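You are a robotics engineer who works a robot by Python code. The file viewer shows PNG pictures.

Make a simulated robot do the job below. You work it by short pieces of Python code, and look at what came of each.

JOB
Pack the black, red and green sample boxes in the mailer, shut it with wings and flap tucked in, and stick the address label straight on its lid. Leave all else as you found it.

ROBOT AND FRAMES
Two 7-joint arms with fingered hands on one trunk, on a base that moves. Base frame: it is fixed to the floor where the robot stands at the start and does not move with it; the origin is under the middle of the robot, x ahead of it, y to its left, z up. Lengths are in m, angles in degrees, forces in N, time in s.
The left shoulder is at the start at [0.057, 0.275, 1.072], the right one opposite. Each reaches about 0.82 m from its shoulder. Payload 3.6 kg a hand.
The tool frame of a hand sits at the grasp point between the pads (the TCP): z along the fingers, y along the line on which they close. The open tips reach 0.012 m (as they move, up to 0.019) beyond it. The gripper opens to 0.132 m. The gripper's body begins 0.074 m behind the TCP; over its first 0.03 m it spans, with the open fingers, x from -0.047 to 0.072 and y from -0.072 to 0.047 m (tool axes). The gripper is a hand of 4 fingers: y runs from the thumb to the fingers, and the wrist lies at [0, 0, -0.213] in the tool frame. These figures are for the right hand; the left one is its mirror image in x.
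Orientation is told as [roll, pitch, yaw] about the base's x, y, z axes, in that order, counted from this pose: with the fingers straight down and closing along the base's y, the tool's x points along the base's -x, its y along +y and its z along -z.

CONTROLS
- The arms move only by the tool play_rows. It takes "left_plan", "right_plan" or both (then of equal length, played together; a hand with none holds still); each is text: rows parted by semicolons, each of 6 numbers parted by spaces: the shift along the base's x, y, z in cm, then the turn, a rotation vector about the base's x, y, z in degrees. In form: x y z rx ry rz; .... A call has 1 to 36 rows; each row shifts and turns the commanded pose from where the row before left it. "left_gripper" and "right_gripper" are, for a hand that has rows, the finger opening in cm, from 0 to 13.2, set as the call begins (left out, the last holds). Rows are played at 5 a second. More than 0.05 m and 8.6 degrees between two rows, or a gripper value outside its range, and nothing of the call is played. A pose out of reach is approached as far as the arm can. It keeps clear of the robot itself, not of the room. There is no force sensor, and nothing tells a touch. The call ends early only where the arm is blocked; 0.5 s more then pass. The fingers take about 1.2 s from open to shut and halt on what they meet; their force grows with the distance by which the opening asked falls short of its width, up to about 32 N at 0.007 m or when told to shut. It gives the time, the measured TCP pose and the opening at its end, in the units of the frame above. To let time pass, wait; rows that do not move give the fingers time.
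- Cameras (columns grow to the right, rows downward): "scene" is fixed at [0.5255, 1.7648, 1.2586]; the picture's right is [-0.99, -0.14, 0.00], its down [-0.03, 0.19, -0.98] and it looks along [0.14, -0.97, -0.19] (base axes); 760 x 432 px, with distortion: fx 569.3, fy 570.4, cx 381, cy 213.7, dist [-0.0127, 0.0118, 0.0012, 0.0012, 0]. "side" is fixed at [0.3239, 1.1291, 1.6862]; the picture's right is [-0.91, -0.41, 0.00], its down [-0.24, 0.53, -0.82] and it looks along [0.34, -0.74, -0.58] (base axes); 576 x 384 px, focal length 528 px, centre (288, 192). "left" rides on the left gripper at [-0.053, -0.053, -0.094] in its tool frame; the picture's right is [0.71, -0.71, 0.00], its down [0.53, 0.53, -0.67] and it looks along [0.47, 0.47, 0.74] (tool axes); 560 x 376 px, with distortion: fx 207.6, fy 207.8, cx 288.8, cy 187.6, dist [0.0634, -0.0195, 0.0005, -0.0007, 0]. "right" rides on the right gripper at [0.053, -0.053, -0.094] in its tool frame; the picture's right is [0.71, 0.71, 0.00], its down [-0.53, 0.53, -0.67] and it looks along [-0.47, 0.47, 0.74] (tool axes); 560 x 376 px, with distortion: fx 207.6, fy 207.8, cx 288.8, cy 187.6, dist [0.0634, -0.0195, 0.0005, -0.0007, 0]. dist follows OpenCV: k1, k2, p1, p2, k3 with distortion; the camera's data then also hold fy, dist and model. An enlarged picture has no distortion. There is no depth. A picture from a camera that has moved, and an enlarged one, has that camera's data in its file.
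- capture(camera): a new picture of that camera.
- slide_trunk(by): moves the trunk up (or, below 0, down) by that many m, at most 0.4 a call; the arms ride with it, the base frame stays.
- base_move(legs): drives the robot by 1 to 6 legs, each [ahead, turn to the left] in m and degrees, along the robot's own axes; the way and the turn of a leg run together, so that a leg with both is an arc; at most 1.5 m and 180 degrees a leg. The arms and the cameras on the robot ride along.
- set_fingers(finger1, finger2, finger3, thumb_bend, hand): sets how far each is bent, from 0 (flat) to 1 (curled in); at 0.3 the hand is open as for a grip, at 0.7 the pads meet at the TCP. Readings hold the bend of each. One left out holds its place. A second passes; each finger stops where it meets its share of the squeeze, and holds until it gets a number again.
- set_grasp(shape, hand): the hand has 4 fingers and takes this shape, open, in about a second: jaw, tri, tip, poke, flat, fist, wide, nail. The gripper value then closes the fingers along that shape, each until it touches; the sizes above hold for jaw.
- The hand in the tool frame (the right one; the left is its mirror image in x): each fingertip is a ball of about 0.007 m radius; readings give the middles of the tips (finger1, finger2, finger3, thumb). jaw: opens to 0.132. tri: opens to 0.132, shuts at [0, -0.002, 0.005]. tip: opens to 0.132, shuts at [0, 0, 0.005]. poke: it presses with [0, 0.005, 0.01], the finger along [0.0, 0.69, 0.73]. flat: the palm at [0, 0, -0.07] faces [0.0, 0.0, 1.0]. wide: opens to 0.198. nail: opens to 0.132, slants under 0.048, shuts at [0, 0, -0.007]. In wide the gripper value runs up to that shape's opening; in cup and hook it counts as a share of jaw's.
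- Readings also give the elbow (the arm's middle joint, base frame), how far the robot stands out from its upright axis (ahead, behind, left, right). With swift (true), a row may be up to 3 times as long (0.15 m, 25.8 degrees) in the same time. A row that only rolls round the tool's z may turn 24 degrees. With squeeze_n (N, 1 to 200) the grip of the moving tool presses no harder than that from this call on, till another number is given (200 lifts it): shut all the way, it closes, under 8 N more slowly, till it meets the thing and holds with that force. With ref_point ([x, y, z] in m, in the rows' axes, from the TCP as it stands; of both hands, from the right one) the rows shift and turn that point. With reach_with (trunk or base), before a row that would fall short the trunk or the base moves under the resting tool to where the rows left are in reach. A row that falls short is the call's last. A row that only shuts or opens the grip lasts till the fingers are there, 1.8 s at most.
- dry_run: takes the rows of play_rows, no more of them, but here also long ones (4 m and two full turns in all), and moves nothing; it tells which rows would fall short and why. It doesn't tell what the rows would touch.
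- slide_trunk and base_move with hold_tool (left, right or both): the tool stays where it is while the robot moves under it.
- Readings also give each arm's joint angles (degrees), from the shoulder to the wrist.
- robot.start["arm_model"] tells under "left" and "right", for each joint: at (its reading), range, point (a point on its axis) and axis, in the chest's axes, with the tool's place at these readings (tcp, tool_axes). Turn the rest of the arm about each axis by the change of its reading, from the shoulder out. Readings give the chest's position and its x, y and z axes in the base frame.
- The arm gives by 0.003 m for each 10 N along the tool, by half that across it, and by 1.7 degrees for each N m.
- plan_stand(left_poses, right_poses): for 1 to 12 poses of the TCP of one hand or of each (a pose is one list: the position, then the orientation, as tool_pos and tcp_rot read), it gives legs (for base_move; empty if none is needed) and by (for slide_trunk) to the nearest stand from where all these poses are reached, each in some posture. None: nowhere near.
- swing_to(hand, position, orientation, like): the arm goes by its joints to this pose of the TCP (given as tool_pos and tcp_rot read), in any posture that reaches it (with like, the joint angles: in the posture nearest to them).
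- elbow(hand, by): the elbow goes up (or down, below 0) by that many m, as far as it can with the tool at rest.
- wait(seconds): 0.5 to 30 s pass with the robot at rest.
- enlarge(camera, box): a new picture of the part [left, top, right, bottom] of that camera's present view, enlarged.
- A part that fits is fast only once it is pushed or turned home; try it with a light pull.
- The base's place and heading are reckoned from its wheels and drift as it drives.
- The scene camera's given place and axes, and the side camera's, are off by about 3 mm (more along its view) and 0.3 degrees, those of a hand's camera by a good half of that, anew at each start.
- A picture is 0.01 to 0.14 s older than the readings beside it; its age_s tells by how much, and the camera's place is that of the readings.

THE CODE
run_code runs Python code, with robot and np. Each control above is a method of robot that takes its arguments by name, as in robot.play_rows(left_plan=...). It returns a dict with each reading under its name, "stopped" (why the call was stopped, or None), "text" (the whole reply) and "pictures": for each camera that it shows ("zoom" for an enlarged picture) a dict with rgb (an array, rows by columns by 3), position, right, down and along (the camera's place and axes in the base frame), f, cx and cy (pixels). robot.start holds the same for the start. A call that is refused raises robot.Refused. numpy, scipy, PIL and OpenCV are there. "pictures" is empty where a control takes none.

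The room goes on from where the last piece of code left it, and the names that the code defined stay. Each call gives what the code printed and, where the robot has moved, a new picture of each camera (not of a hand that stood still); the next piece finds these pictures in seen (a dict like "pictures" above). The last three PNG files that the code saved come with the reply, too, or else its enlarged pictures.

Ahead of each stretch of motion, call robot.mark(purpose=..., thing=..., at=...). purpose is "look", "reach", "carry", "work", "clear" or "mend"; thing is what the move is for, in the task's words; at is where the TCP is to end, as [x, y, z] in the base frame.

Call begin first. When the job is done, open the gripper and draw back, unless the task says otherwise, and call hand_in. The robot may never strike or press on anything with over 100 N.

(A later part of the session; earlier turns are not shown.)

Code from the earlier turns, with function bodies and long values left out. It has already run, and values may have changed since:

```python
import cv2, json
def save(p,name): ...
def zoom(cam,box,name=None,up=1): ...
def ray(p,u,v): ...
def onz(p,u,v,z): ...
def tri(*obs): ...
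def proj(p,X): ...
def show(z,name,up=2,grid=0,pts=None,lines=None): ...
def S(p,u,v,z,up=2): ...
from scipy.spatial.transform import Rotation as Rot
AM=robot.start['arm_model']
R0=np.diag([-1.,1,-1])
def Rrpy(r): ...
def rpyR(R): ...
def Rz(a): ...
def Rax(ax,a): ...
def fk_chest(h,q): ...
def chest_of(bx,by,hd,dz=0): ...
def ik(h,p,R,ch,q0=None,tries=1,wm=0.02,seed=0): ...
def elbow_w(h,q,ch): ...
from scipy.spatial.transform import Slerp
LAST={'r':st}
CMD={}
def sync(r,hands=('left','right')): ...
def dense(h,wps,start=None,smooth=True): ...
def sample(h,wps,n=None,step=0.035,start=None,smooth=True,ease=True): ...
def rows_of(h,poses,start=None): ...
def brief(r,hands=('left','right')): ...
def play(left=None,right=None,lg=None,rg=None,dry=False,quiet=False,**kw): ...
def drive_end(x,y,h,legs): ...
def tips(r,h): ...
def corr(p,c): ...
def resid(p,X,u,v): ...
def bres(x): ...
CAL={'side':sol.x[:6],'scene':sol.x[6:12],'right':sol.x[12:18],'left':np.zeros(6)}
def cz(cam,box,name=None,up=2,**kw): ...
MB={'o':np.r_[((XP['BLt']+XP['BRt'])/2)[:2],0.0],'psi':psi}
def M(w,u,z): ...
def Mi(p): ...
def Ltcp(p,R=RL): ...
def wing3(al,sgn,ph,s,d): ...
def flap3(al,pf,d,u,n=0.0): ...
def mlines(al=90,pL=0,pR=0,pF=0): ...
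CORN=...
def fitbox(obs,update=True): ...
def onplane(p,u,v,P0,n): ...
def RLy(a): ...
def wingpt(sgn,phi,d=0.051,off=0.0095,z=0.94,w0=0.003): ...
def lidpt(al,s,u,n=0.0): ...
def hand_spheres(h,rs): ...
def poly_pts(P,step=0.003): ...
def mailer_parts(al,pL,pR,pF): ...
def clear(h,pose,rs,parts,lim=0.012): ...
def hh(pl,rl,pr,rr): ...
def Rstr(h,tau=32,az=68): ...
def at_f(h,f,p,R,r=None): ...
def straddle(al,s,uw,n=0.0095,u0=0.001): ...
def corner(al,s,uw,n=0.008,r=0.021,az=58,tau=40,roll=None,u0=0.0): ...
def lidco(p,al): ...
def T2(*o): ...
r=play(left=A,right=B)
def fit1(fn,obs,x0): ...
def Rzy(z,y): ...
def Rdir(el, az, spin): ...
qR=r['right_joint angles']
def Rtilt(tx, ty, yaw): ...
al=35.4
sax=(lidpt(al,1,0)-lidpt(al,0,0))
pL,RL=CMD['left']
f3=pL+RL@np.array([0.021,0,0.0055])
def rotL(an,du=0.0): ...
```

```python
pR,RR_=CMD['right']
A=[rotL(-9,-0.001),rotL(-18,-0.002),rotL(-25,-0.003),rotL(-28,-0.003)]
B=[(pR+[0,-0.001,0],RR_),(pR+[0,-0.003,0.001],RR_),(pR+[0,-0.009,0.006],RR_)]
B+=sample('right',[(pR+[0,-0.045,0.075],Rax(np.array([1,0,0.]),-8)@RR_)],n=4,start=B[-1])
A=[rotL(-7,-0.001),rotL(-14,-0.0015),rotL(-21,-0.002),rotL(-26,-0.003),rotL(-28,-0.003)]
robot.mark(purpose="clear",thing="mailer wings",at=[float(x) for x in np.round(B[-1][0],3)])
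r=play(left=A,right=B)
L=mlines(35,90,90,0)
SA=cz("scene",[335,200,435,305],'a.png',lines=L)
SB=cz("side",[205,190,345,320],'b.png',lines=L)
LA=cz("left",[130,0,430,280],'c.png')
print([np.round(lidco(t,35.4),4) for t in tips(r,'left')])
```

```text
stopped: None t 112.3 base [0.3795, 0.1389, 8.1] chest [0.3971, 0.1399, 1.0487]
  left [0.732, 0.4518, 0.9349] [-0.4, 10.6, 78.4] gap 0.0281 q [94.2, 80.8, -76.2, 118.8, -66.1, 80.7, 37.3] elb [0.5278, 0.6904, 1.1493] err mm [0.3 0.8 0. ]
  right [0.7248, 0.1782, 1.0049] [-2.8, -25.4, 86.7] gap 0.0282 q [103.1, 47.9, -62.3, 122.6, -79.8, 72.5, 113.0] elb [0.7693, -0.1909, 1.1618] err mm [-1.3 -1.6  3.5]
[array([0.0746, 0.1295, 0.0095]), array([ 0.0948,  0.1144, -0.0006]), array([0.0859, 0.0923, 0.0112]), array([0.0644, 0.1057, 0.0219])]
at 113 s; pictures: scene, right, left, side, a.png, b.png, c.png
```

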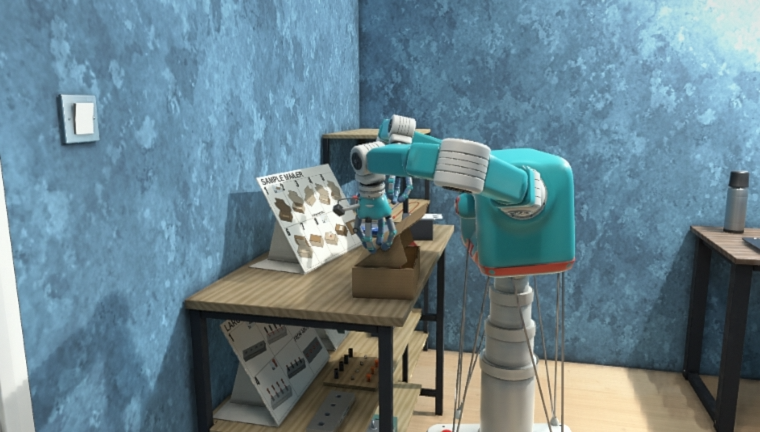

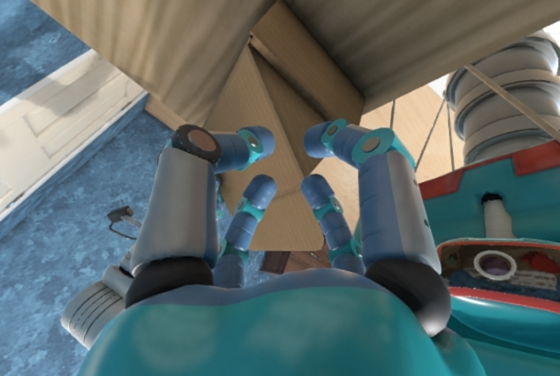

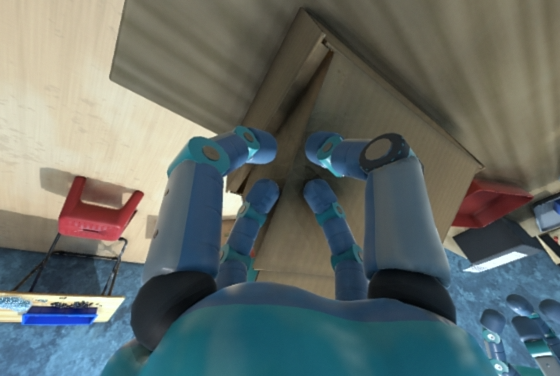

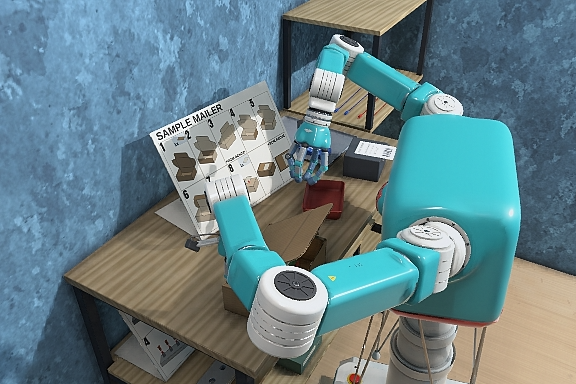

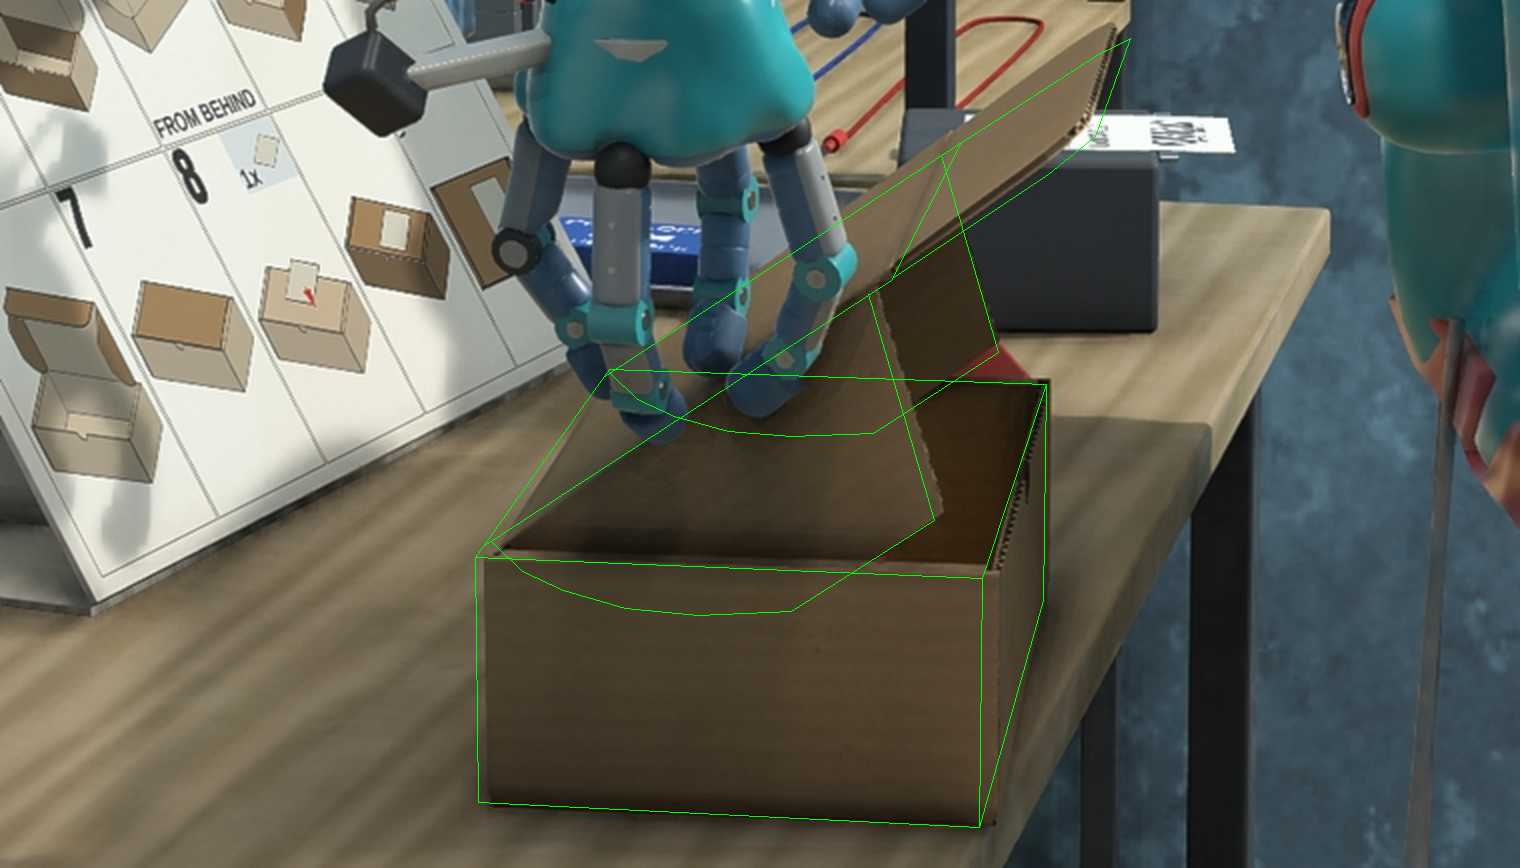

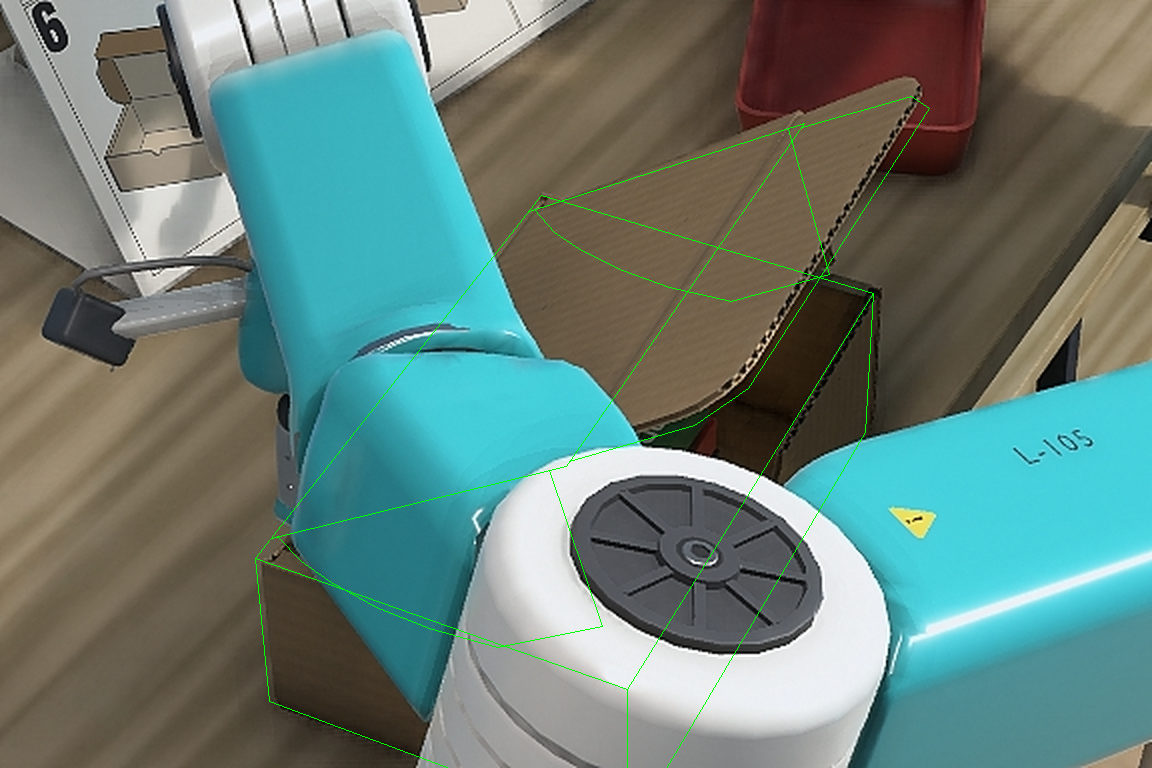

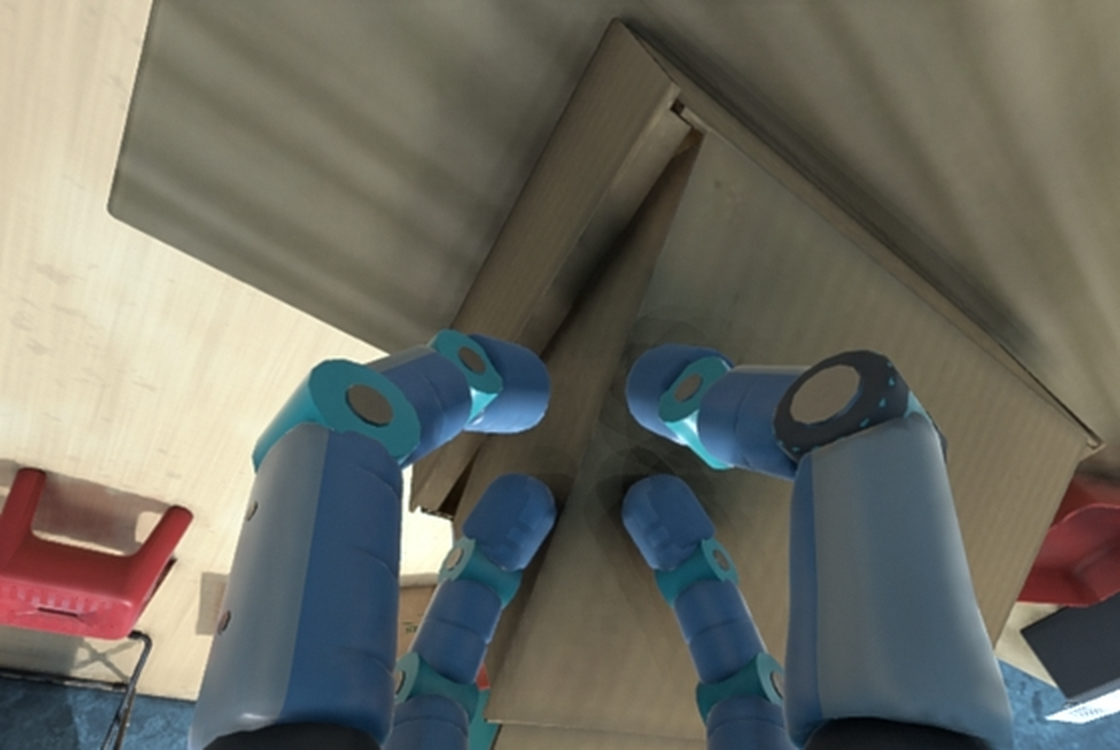

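```python
LA0=LA; SA0=SA
RA0=cz("right",[0,0,560,376])
r0=r
robot.mark(purpose="reach",thing="mailer flap",at=[0.561,0.117,1.005])
r=robot.base_move(legs=[[-0.165,-8.1]],hold_tool="left"); LAST['r']=r
print(r['text'])
old=dict(CMD); sync(r)
print(old['left'][0],CMD['left'][0])
L=mlines(37,90,90,0)
SA=cz("scene",[335,200,435,305],'a.png')
SB=cz("side",[205,190,345,320],'b.png')
LA=cz("left",[130,0,430,280],'c.png')
```

```text
clock: 117.0
left_tool_pos: [0.734, 0.451, 0.9362]
left_tcp_rot: [-0.5, 10.5, 78.2]
left_finger_gap: 0.0286
left_shape: jaw
left_bend: [0.62, 0.62, 0.61, 0.61]
left_fingertips: [[-0.0199, -0.0007, 0.0054], [0.0002, 0.021, 0.0056], [0.0215, 0.0001, 0.0047], [0.0007, -0.0206, 0.0051]]
left_joint angles: [93.5, 71.3, -79.0, 86.3, -67.5, 86.1, 22.6]
left_elbow: [0.4877, 0.6281, 1.1385]
right_tool_pos: [0.5637, 0.1182, 1.0053]
right_tcp_rot: [-2.7, -25.5, 78.4]
right_finger_gap: 0.0282
right_shape: jaw
right_bend: [0.62, 0.62, 0.62, 0.61]
right_fingertips: [[0.021, 0.0001, 0.0055], [0.0003, 0.0199, 0.0051], [-0.0207, -0.0003, 0.0047], [-0.0001, -0.0198, 0.0057]]
right_joint angles: [102.7, 49.0, -61.7, 123.2, -79.3, 72.7, 112.5]
right_elbow: [0.5507, -0.2552, 1.1621]
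trunk travel left (down, up): [-0.325, 0.351]
robot x, y, heading: [0.2204, 0.1316, -0.1]
stands out: [0.609, 0.259, 0.568, 0.451]
chest position: [0.2351, 0.1327, 1.0466]
chest axes: [[0.9969, 0.0021, -0.0792], [-0.0021, 1.0, 0.0], [0.0792, 0.0002, 0.9969]]
[0.7317 0.451  0.9349] [0.734  0.451  0.9362]
at 117 s; pictures: scene, right, side, a.png, b.png, c.png
```

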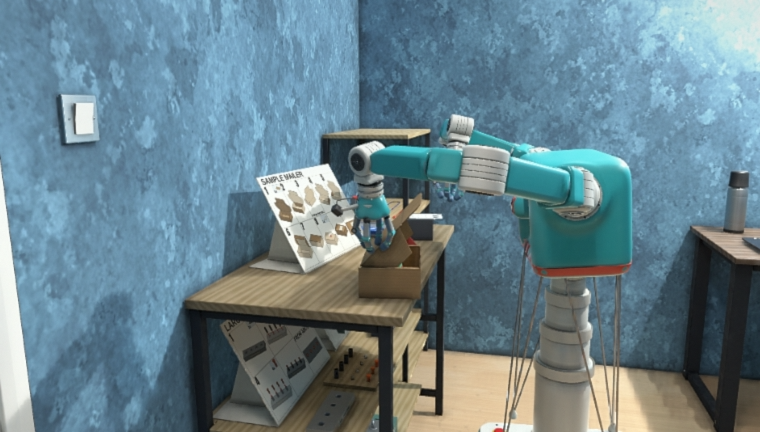

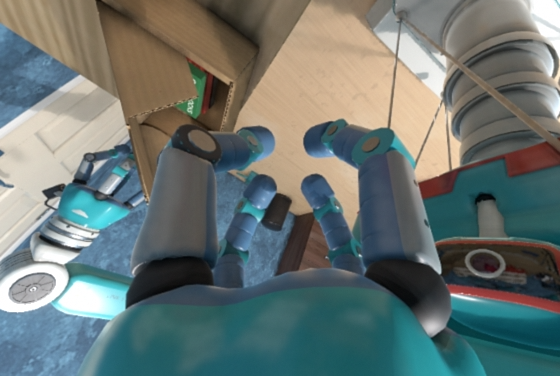

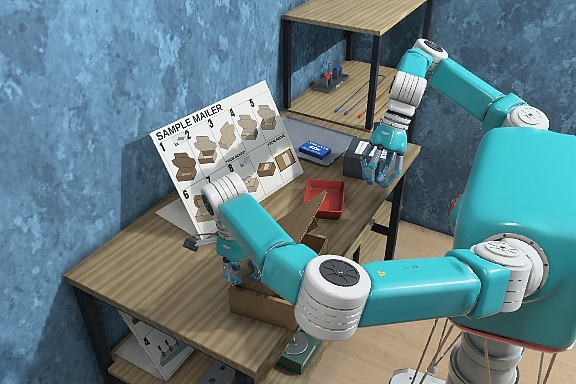

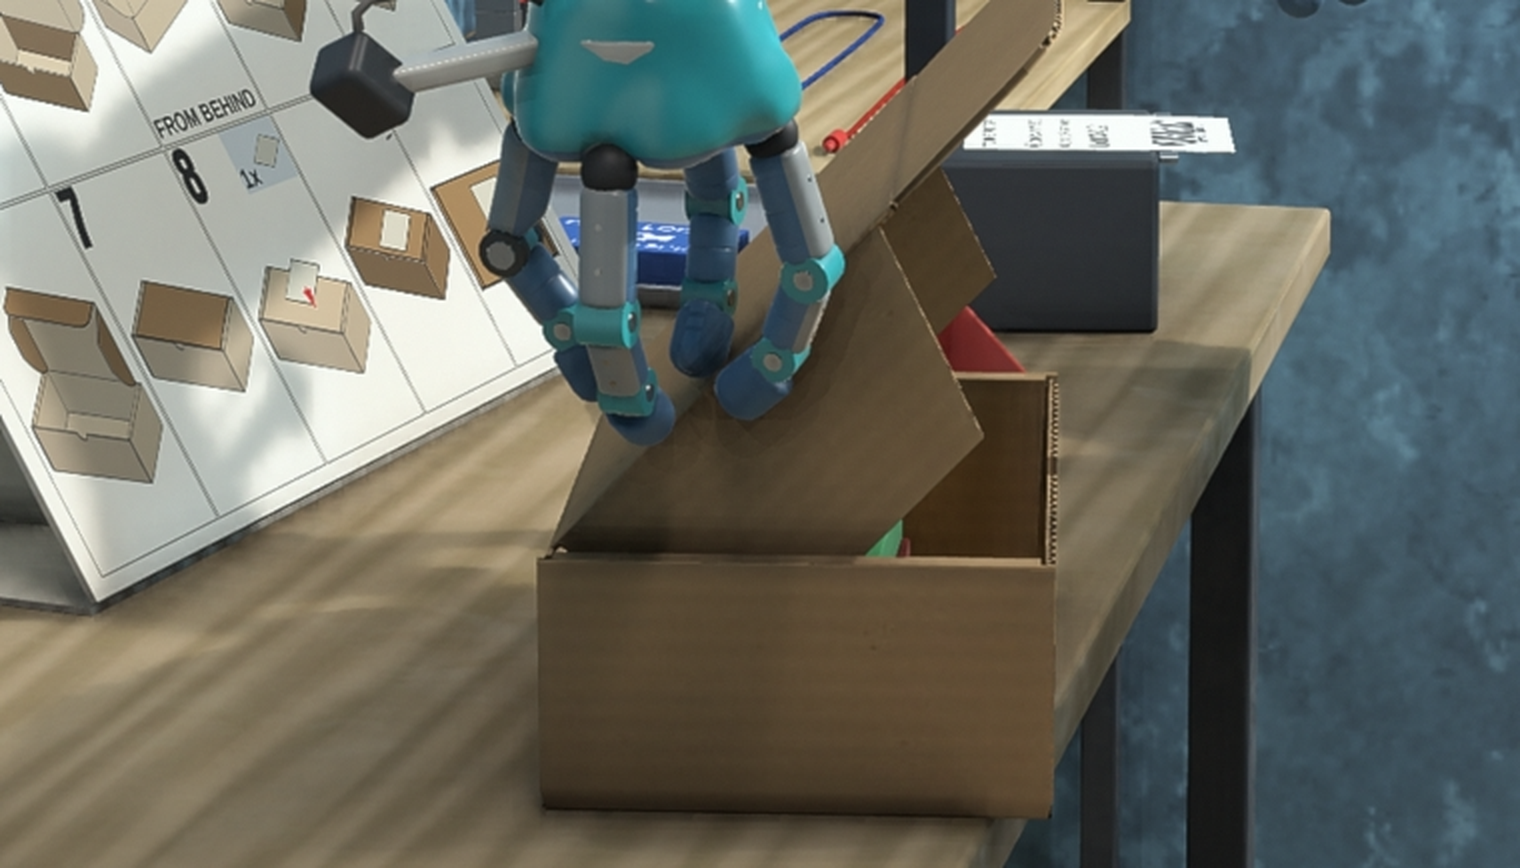

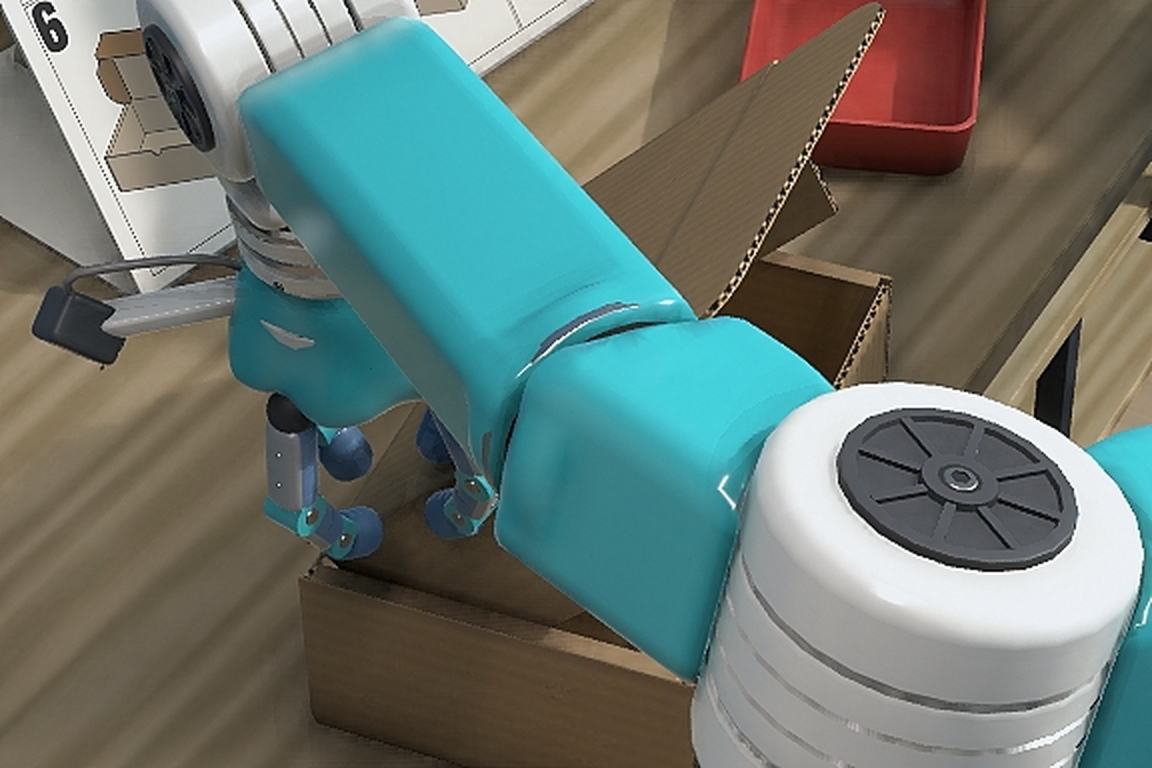

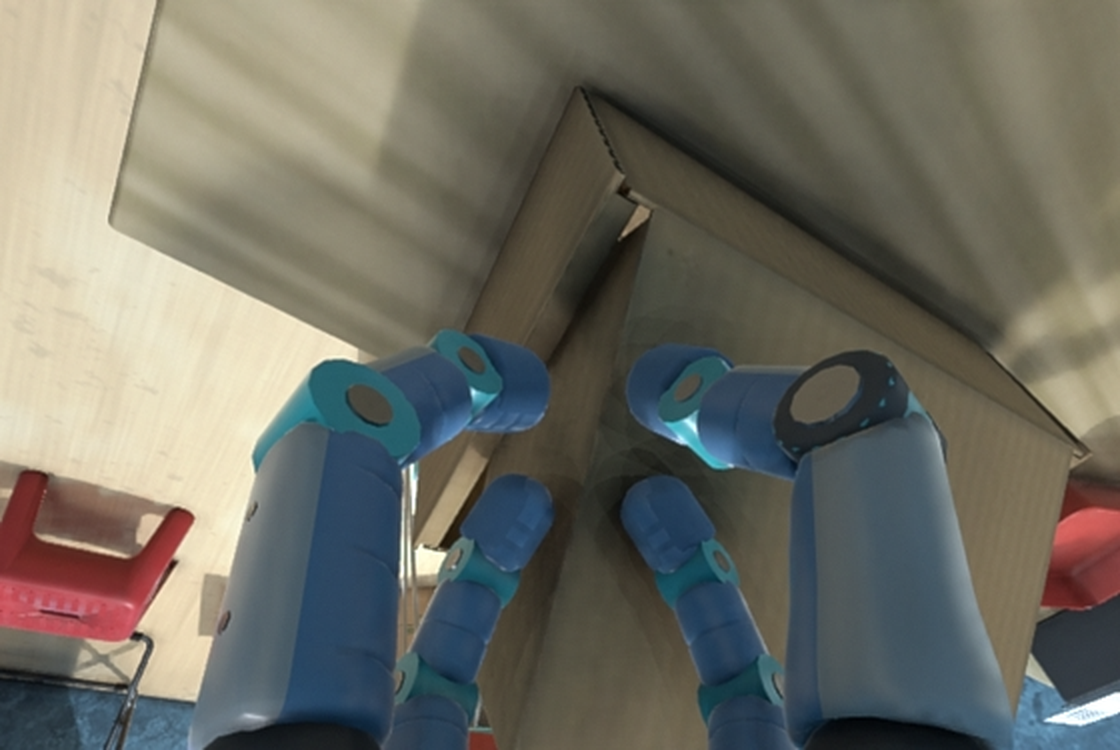

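```python
RA=cz("right",[60,0,330,215],'a.png')
xf=fitbox([('FLt',SA,1055,568),('FLb',SA,1051,817),('BLt',SA,539,559),('BLb',SA,543,806),('FRt',SA,1057,375),('FRt',SB,890,281),('BLt',SB,300,579),('BLb',SB,313,720)])
xl=fitbox([('BLt',LA,624,175),('BLb',LA,581,86),('BRt',LA,1088,454),('FLt',LA,415,547)],update=False)
```

```text
pose [0.7799 0.3405 4.12  ] res [0.4 0.3 0.5 0.2 1.3 1.  1.1 0.7]
pose [0.7787 0.3379 3.7387] res [0.2 0.5 4.6 3.5]
at 117 s; pictures: a.png
```

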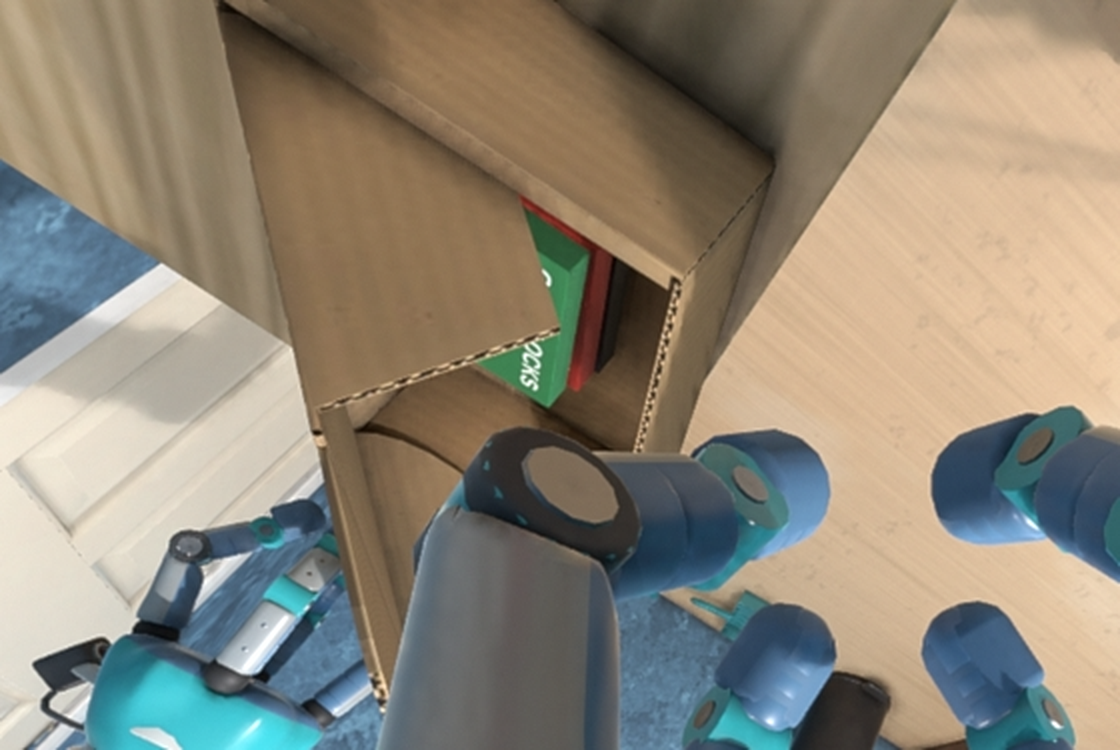

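```python
for n,p,u,v in[('FRt',RA,681,279),('FRb',RA,774,165),('BLt',LA,624,175),('BLb',LA,581,86),('BRt',LA,1088,454),('FLt',LA,415,547)]:
    print(n,np.round(resid(p,M(*CORN[n]),u,v)*1000,1))
x=fit1(None,[(lambda x:lidpt(x[0],x[3],-.102,.0015),SB,777,62),(lambda x:lidpt(x[0],x[3],.102,.0015),SA,893,203),(lambda x:lidpt(x[0],x[3],-.102,.0015),SA,912,77),
 (lambda x:wing3(x[0],1,x[1],.117,.0655),SA,984,436),(lambda x:wing3(x[0],-1,x[2],.117,.0655),SA,996,275),(lambda x:wing3(x[0],-1,x[2],.117,.0655),SB,837,211)],[45,90,90,.147])
print(np.round(resid(RA,wing3(x[0],-1,x[2],.117,.0655),559,330)*1000,1))
print([np.round(lidco(t,x[0]),4) for t in tips(r,'left')])
# drift from the left hand's look in fixed cameras, before and after
print(r0['left_tool_pos'],r['left_tool_pos'])
a=SA0['rgb'].astype(np.float32).mean(2); b=SA['rgb'].astype(np.float32).mean(2)
t=a[10:200,260:420]; m=cv2.matchTemplate(b,t,cv2.TM_CCOEFF_NORMED); j,i=np.unravel_index(m.argmax(),m.shape); print(i-260,j-10,m.max(),'mm/px',1.33/SA['f']*1000)
print(M(-.1485,.116,0),M(-.1485,-.116,0))
```

```text
FRt [ 1.4 -0.   0.3]
FRb [1.4 0.1 0.3]
BLt [ 0.4  2.5 -1. ]
BLb [-0.   2.4 -0.6]
BRt [ 1.2  2.5 -5.2]
FLt [ 2.2 -0.  -2.7]
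[45.7142 83.8299 89.383   0.1458] [1.6 0.6 1.2 0.4 0.7 0.4]
[0.9 0.6 1.2]
[array([0.0598, 0.1312, 0.0136]), array([ 0.0805,  0.118 , -0.003 ]), array([0.074 , 0.0924, 0.0108]), array([0.0533, 0.1063, 0.0262])]
[0.732, 0.4518, 0.9349] [0.734, 0.451, 0.9362]
-6 1 0.8407048 mm/px 0.5634160806574601
[0.6235 0.4456 0.    ] [0.6401 0.2142 0.    ]
at 117 s; pictures: none, as the robot has not moved
```

```python
def shift_cams(dv):
    for c,p in(('scene',SA),('side',SB)):
        Rc=np.stack([p['right'],p['down'],p['along']],1); CAL[c][:3]+=Rc.T@np.array(dv)
shift_cams([-0.0014,-0.0008,0]); MB['o']=MB['o']+[-0.0014,-0.0008,0]; LL=0.146
TIP0=np.array([[.007,0,0],[0,.007,0],[-.007,0,0],[0,-.007,0]])
def flp(al,pf,d,u,R,gap=0.0):
    p=flap3(al,pf,d,u,0.0015); n=flap3(al,pf,d,u,1.0015)-p
    h=((TIP0@R.T)@(-n)).max()+0.0075+gap
    return (p+n*h-R@np.array([0,0,0.0055]),R)
def RF(tx,ty): return Rz(MB['psi'])@Rtilt(tx,ty,47)
seq=[(45.7,0,.046,RF(-3,-20),0.02),(45.7,0,.044,RF(-3,-20),0.0),(33,4,.042,RF(6,-20),0),(18,9,.040,RF(18,-20),0),(1.5,15,.038,RF(28,-20),0)]
W=[]
for al,pf,d,R,g in seq:
    P=flp(al,pf,d,0,R,g); W.append(P)
    print(al,np.round(P[0],4),'wrist',np.round(P[0]-.213*R[:,2],3),clear('right',P,0.007,mailer_parts(al,90,90,pf),0.012))
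via=(np.array([0.60,0.20,1.065]),Rot.from_matrix([CMD['right'][1],W[0][1]]).mean().as_matrix())
via2=(W[0][0]+[-0.005,-0.035,0.025],W[0][1])
B=sample('right',[via,via2,W[0],W[1]],n=9)
for P in B: print(np.round(P[0],3),clear('right',P,0.015,mailer_parts(45.7,90,90,0),0.02))
B+=sample('right',W[2:],n=9,start=B[-1])
Rs=Rz(MB['psi'])@Rtilt(18,0,135)
for dw in(0.056,0.060,0.064):
    print(dw,clear('left',(M(dw,0,0.882),Rs),0.073,mailer_parts(33,90,90,110),0.02),np.round(Mi(at_f('left','f2',M(0,0,0),Rs,0.073)[0]),4))
print(clear('left',(M(0.1,0,0.882),Rs),0.073,mailer_parts(33,90,90,110),0.05))
```

```text
45.7 [0.6691 0.33   1.041 ] wrist [0.685 0.258 1.241] {}
45.7 [0.6562 0.329  1.0256] wrist [0.672 0.257 1.225] {'f1link-flap': -0.4, 'f1tip-flap': -0.5, 'f2link-flap': 2.9, 'f2tip-flap': 1.7, 'f3tip-flap': 8.5, 'thlink-flap': 9.8, 'thtip-flap': 6.4}
33 [0.6257 0.3268 0.9916] wrist [0.61  0.253 1.191] {'f1link-flap': 0.0, 'f1tip-flap': -0.5, 'f2link-flap': 4.1, 'f2tip-flap': 2.2, 'f3tip-flap': 7.9, 'thlink-flap': 8.6, 'thtip-flap': 5.3}
18 [0.6011 0.3251 0.9439] wrist [0.544 0.251 1.135] {'f1link-flap': 0.5, 'f1tip-flap': -0.4, 'f2link-flap': 5.0, 'f2tip-flap': 2.5, 'f3link-flap': 11.6, 'f3tip-flap': 6.9, 'thlink-flap': 7.2, 'thtip-flap': 4.0}
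1.5 [0.591  0.3245 0.8859] wrist [0.501 0.253 1.065] {'f1link-flap': 1.3, 'f1tip-flap': -0.5, 'f2link-flap': 5.8, 'f2tip-flap': 2.5, 'f3link-flap': 9.4, 'f3tip-flap': 4.9, 'thlink-flap': 4.8, 'thtip-flap': 1.9}
[0.569 0.133 1.022] {}
[0.578 0.155 1.043] {}
[0.591 0.182 1.061] {}
[0.608 0.212 1.065] {}
[0.634 0.245 1.066] {}
[0.657 0.277 1.066] {}
[0.666 0.308 1.062] {}
[0.669 0.33  1.041] {'f1link-flap': 15.2, 'f1tip-flap': 14.7, 'f2tip-flap': 19.4}
[0.656 0.329 1.026] {'f1link-flap': -5.1, 'f1tip-flap': -5.6, 'f2link-flap': 0.4, 'f2tip-flap': -0.9, 'f3link-flap': 17.5, 'f3tip-flap': 13.7, 'thlink-flap': 12.1, 'thtip-flap': 9.0}
0.056 {'f1link-lid': -1.9, 'f1tip-lid': 7.1, 'f2link-lid': -1.9, 'f2tip-lid': 7.1, 'f1link-back': -2.0, 'f1tip-back': -0.8, 'f2link-back': -2.0, 'f2tip-back': -0.8} [0.0474 0.0516 0.0212]
0.06 {'f1link-lid': 2.1, 'f1tip-lid': 9.5, 'f2link-lid': 2.1, 'f2tip-lid': 9.5, 'f1link-back': 2.0, 'f1tip-back': 3.1, 'f2link-back': 2.0, 'f2tip-back': 3.1} [0.0474 0.0516 0.0212]
0.064 {'f1link-lid': 6.0, 'f1tip-lid': 12.4, 'f2link-lid': 6.0, 'f2tip-lid': 12.4, 'f1link-back': 6.0, 'f1tip-back': 7.1, 'f2link-back': 6.0, 'f2tip-back': 7.1} [0.0474 0.0516 0.0212]
{'f1link-lid': 41.8, 'f1tip-lid': 45.0, 'f2link-lid': 41.8, 'f2tip-lid': 45.0, 'f1link-back': 41.9, 'f1tip-back': 43.1, 'f2link-back': 41.9, 'f2tip-back': 43.1}
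at 117 s; pictures: none, as the robot has not moved
```

```python
seq=[(45.7,0,.046,RF(-7,-24),0.02),(45.7,0,.044,RF(-7,-24),0.0),(33,4,.042,RF(4,-22),0),(18,9,.040,RF(17,-20),0),(1.5,15,.038,RF(28,-20),0)]
W=[flp(al,pf,d,0,R,g) for al,pf,d,R,g in seq]
via=(np.array([0.60,0.20,1.06]),Rot.from_matrix([CMD['right'][1],W[0][1]]).mean().as_matrix())
via2=(W[0][0]+[-0.008,-0.04,0.02],W[0][1])
B=sample('right',[via,via2,W[0],W[1]],n=9)
B+=sample('right',W[2:],n=10,start=B[-1])
Rs=Rz(MB['psi'])@Rtilt(18,0,135)
pL,RL=CMD['left']
A=[CMD['left']]*11+sample('left',[(pL+[0.035,0.0,0.02],RL),(M(0.075,0.025,0.955),Rs)],n=8)
for a,b in zip(A,B): print(hh(a,.021,b,.01),end=' ')
for b in B[:9]: print(clear('right',b,0.012,mailer_parts(45.7,90,90,0),0.015))
play(left=A,right=B,dry=True);
```

```text
294 276 250 216 178 143 110 83 83 86 90 115 140 150 162 173 185 196 201 {}
{}
{}
{}
{}
{}
{}
{}
{'f1link-flap': -3.1, 'f1tip-flap': -3.7, 'f2link-flap': 2.7, 'f2tip-flap': 0.9, 'f3tip-flap': 11.9, 'thlink-flap': 10.2, 'thtip-flap': 7.2}
right hand would fall short: row 7, 8, 9, 10 (row 7: the arm would meet the robot's body; short by 0.01 m and 1.0 degrees; another posture of the arm reaches the last pose; with reach_with the robot looks for a place from which the rows are in reach)
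left fingertips at the last pose, as now bent (base frame): [[0.838, 0.383, 0.945], [0.84, 0.354, 0.945], [0.868, 0.356, 0.954], [0.866, 0.386, 0.954]]
right fingertips at the last pose, as now bent (base frame): [[0.583, 0.311, 0.87], [0.578, 0.339, 0.879], [0.604, 0.34, 0.893], [0.608, 0.313, 0.884]]
at 117 s; pictures: scene, side
```

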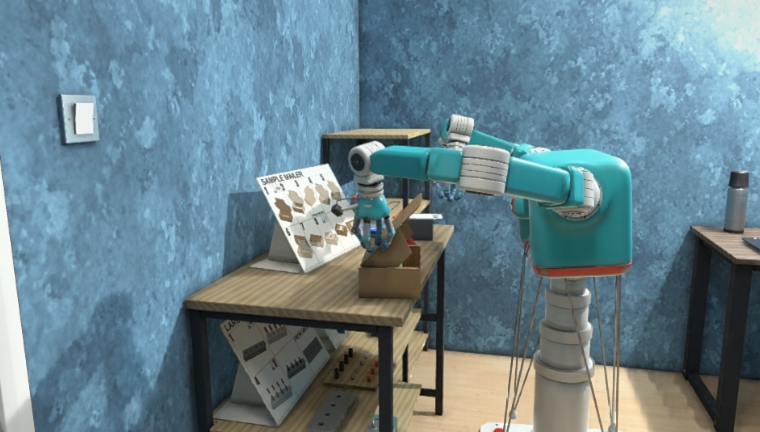

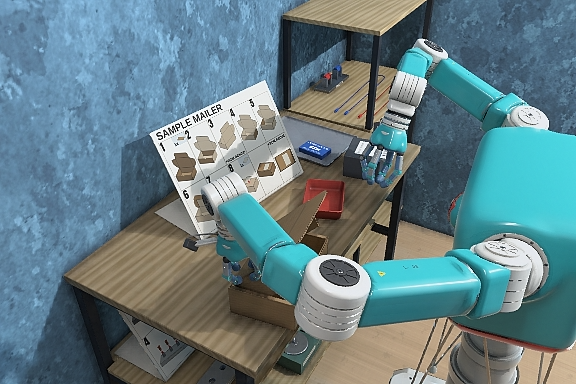

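```python
def mk(u,tx0,ty0,ty1,tx1=28):
    seq=[(45.7,0,.048,RF(tx0,ty0),0.018),(45.7,0,.046,RF(tx0,ty0),0.0),(33,4,.043,RF(tx0+(tx1-tx0)*.3,ty0*.7+ty1*.3),0),(18,9,.040,RF(tx0+(tx1-tx0)*.66,ty0*.33+ty1*.67),0),(1.5,15,.038,RF(tx1,ty1),0)]
    W=[flp(al,pf,d,u,R,g) for al,pf,d,R,g in seq]
    via=(np.array([0.60,0.20,1.05]),Rot.from_matrix([CMD['right'][1],W[0][1]]).mean().as_matrix())
    via2=(W[0][0]+[-0.003,-0.04,0.012],W[0][1])
    B=sample('right',[via,via2,W[0],W[1]],n=9)
    B+=sample('right',W[2:],n=10,start=B[-1])
    return B,W
for u,tx0,ty0,ty1 in[(0,-4,-30,-22),(-0.01,-4,-28,-22),(-0.02,-5,-26,-20)]:
    B,W=mk(u,tx0,ty0,ty1)
    print(u,tx0,ty0,[clear('right',b,0.007,mailer_parts(45.7,90,90,0),0.012) for b in B[:9]])
    t=robot.dry_run(right_plan=rows_of('right',B))['text']; print(t.split('\n')[0])
```

```text
0 -4 -30 [{}, {}, {}, {}, {'f1link-flap': 11.2, 'f1tip-flap': 7.6, 'f2tip-flap': 11.6, 'thtip-flap': 8.4}, {}, {}, {}, {'f1link-flap': -1.9, 'f1tip-flap': -0.5, 'f2link-flap': 4.2, 'f2tip-flap': 2.8, 'f3tip-flap': 9.6, 'thlink-flap': 9.3, 'thtip-flap': 6.3}]
every row is in reach
-0.01 -4 -28 [{}, {}, {}, {}, {'f1tip-flap': 10.1, 'f2tip-flap': 11.6, 'f3tip-flap': 11.7, 'thtip-flap': 10.1}, {}, {}, {}, {'f1link-flap': -1.4, 'f1tip-flap': -0.5, 'f2link-flap': 3.9, 'f2tip-flap': 2.7, 'f3tip-flap': 9.4, 'thlink-flap': 9.4, 'thtip-flap': 6.3}]
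every row is in reach
-0.02 -5 -26 [{}, {}, {}, {}, {'f3tip-flap': 12.0}, {}, {}, {}, {'f1link-flap': -0.7, 'f1tip-flap': -0.4, 'f2link-flap': 3.8, 'f2tip-flap': 2.4, 'f3tip-flap': 9.1, 'thlink-flap': 9.4, 'thtip-flap': 6.1}]
every row is in reach
at 117 s; pictures: scene, side
```

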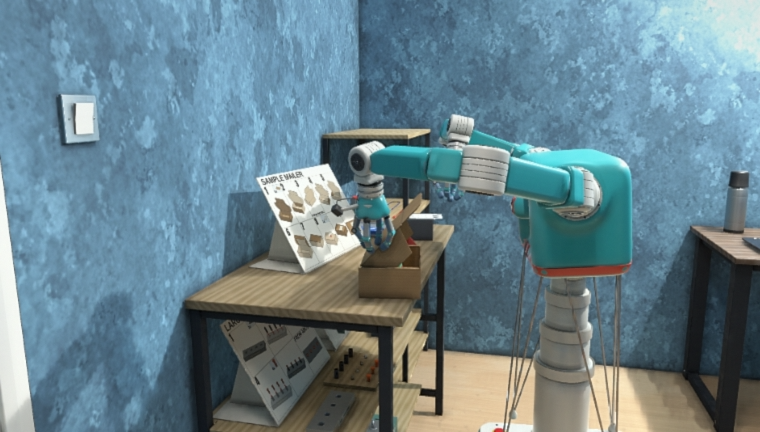

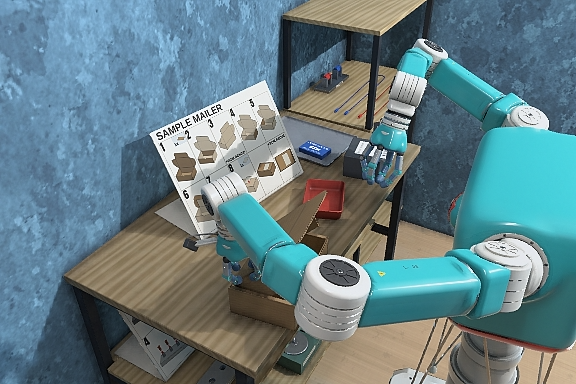

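```python
B,W=mk(-0.01,-4,-28,-22)
via=(np.array([0.628,0.195,1.052]),Rot.from_matrix([CMD['right'][1],W[0][1]]).mean().as_matrix())
via2=(W[0][0]+[-0.001,-0.04,0.010],W[0][1])
B=sample('right',[via,via2,W[0],W[1]],n=9); B+=sample('right',W[2:],n=10,start=B[-1])
print([clear('right',b,0.012,mailer_parts(45.7,90,90,0),0.015) for b in B[:8]])
t=robot.dry_run(right_plan=rows_of('right',B),left_plan=rows_of('left',A))['text']; print(t.split('\n')[0])
if t.startswith('every row'):
    robot.mark(purpose="work",thing="mailer lid and flap",at=[float(x) for x in np.round(B[-1][0],3)])
    r=play(left=A,right=B,rg=0,squeeze_n=10)
    L=mlines(1.5,90,90,15)
    SA=cz("scene",[335,215,445,305],'a.png',lines=L)
    SB=cz("side",[205,200,345,340],'b.png',lines=L)
    LA=cz("left",[0,0,560,376],'c.png')
```

```text
[{}, {}, {}, {}, {'f2tip-flap': 13.5}, {}, {}, {'f1link-flap': 14.5, 'f1tip-flap': 14.3}]
every row is in reach
Traceback (most recent call last):
  File "code86", line 9, in <module>
    r=play(left=A,right=B,rg=0,squeeze_n=10)
  File "code12", line 45, in play
    r=robot.play_rows(**a,**kw); LAST['r']=r
Refused: row 14 steps farther than a row can; nothing moved
at 117 s; pictures: scene, side
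```

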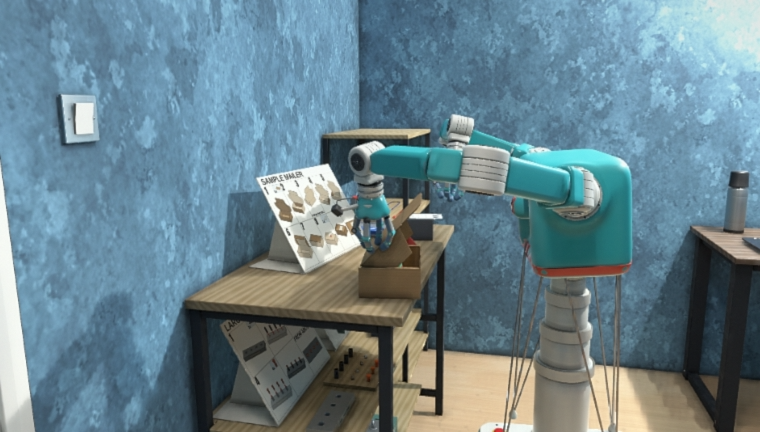

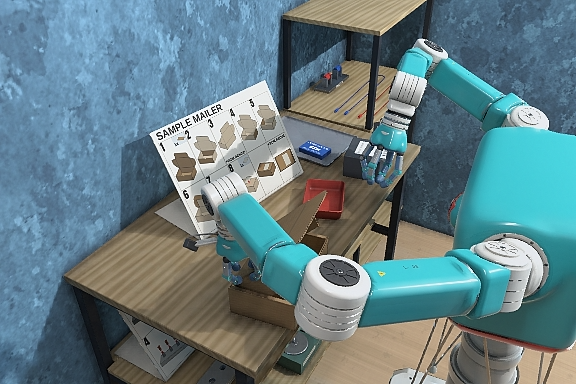

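```python
def maxstep(h,X):
    Q=[CMD[h]]+list(X); return max(np.linalg.norm(b[0]-a[0]) for a,b in zip(Q,Q[1:])),max(np.degrees(Rot.from_matrix(b[1]@a[1].T).magnitude()) for a,b in zip(Q,Q[1:]))
B=sample('right',[via,via2,W[0],W[1]],n=9); B+=sample('right',W[2:],n=12,start=B[-1])
Rm=Slerp([0,1],Rot.from_matrix([RL,Rs]))(0.15).as_matrix()
A=[CMD['left']]*11+sample('left',[(pL+[0.035,0.0,0.02],Rm),(M(0.075,0.025,0.955),Rs)],n=10)
print(maxstep('left',A),maxstep('right',B))
t=robot.dry_run(right_plan=rows_of('right',B),left_plan=rows_of('left',A))['text']; print(t.split('\n')[0])
if t.startswith('every row'):
    robot.mark(purpose="work",thing="mailer lid and flap",at=[float(x) for x in np.round(B[-1][0],3)])
    r=play(left=A,right=B,rg=0)
    L=mlines(1.5,90,90,15)
    SA=cz("scene",[335,215,445,305],'a.png',lines=L)
    SB=cz("side",[205,200,345,340],'b.png',lines=L)
    LA=cz("left",[0,0,560,376],'c.png')
```

```text
(np.float64(0.020699463587989485), np.float64(7.8228047605883795)) (np.float64(0.03665246340517372), np.float64(6.342864467523294))
every row is in reach
stopped: None t 121.7 base [0.2204, 0.1316, -0.1] chest [0.2347, 0.1327, 1.0467]
  left [0.8513, 0.3702, 0.9555] [-13.1, 12.6, 137.6] gap 0.0283 q [103.1, 51.1, -86.4, 71.8, -85.6, 76.6, 91.5] elb [0.5505, 0.5349, 1.1536] err mm [-0.2  0.2  0.5]
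  right [0.5918, 0.3141, 0.8878] [-6.4, -33.2, 53.3] gap 0.0 q [116.2, 9.5, -88.5, 97.5, -109.6, 59.4, 162.0] elb [0.5565, -0.0325, 1.1627] err mm [ 0.  -0.3  1.8]
at 122 s; pictures: scene, right, left, side, a.png, b.png, c.png
```

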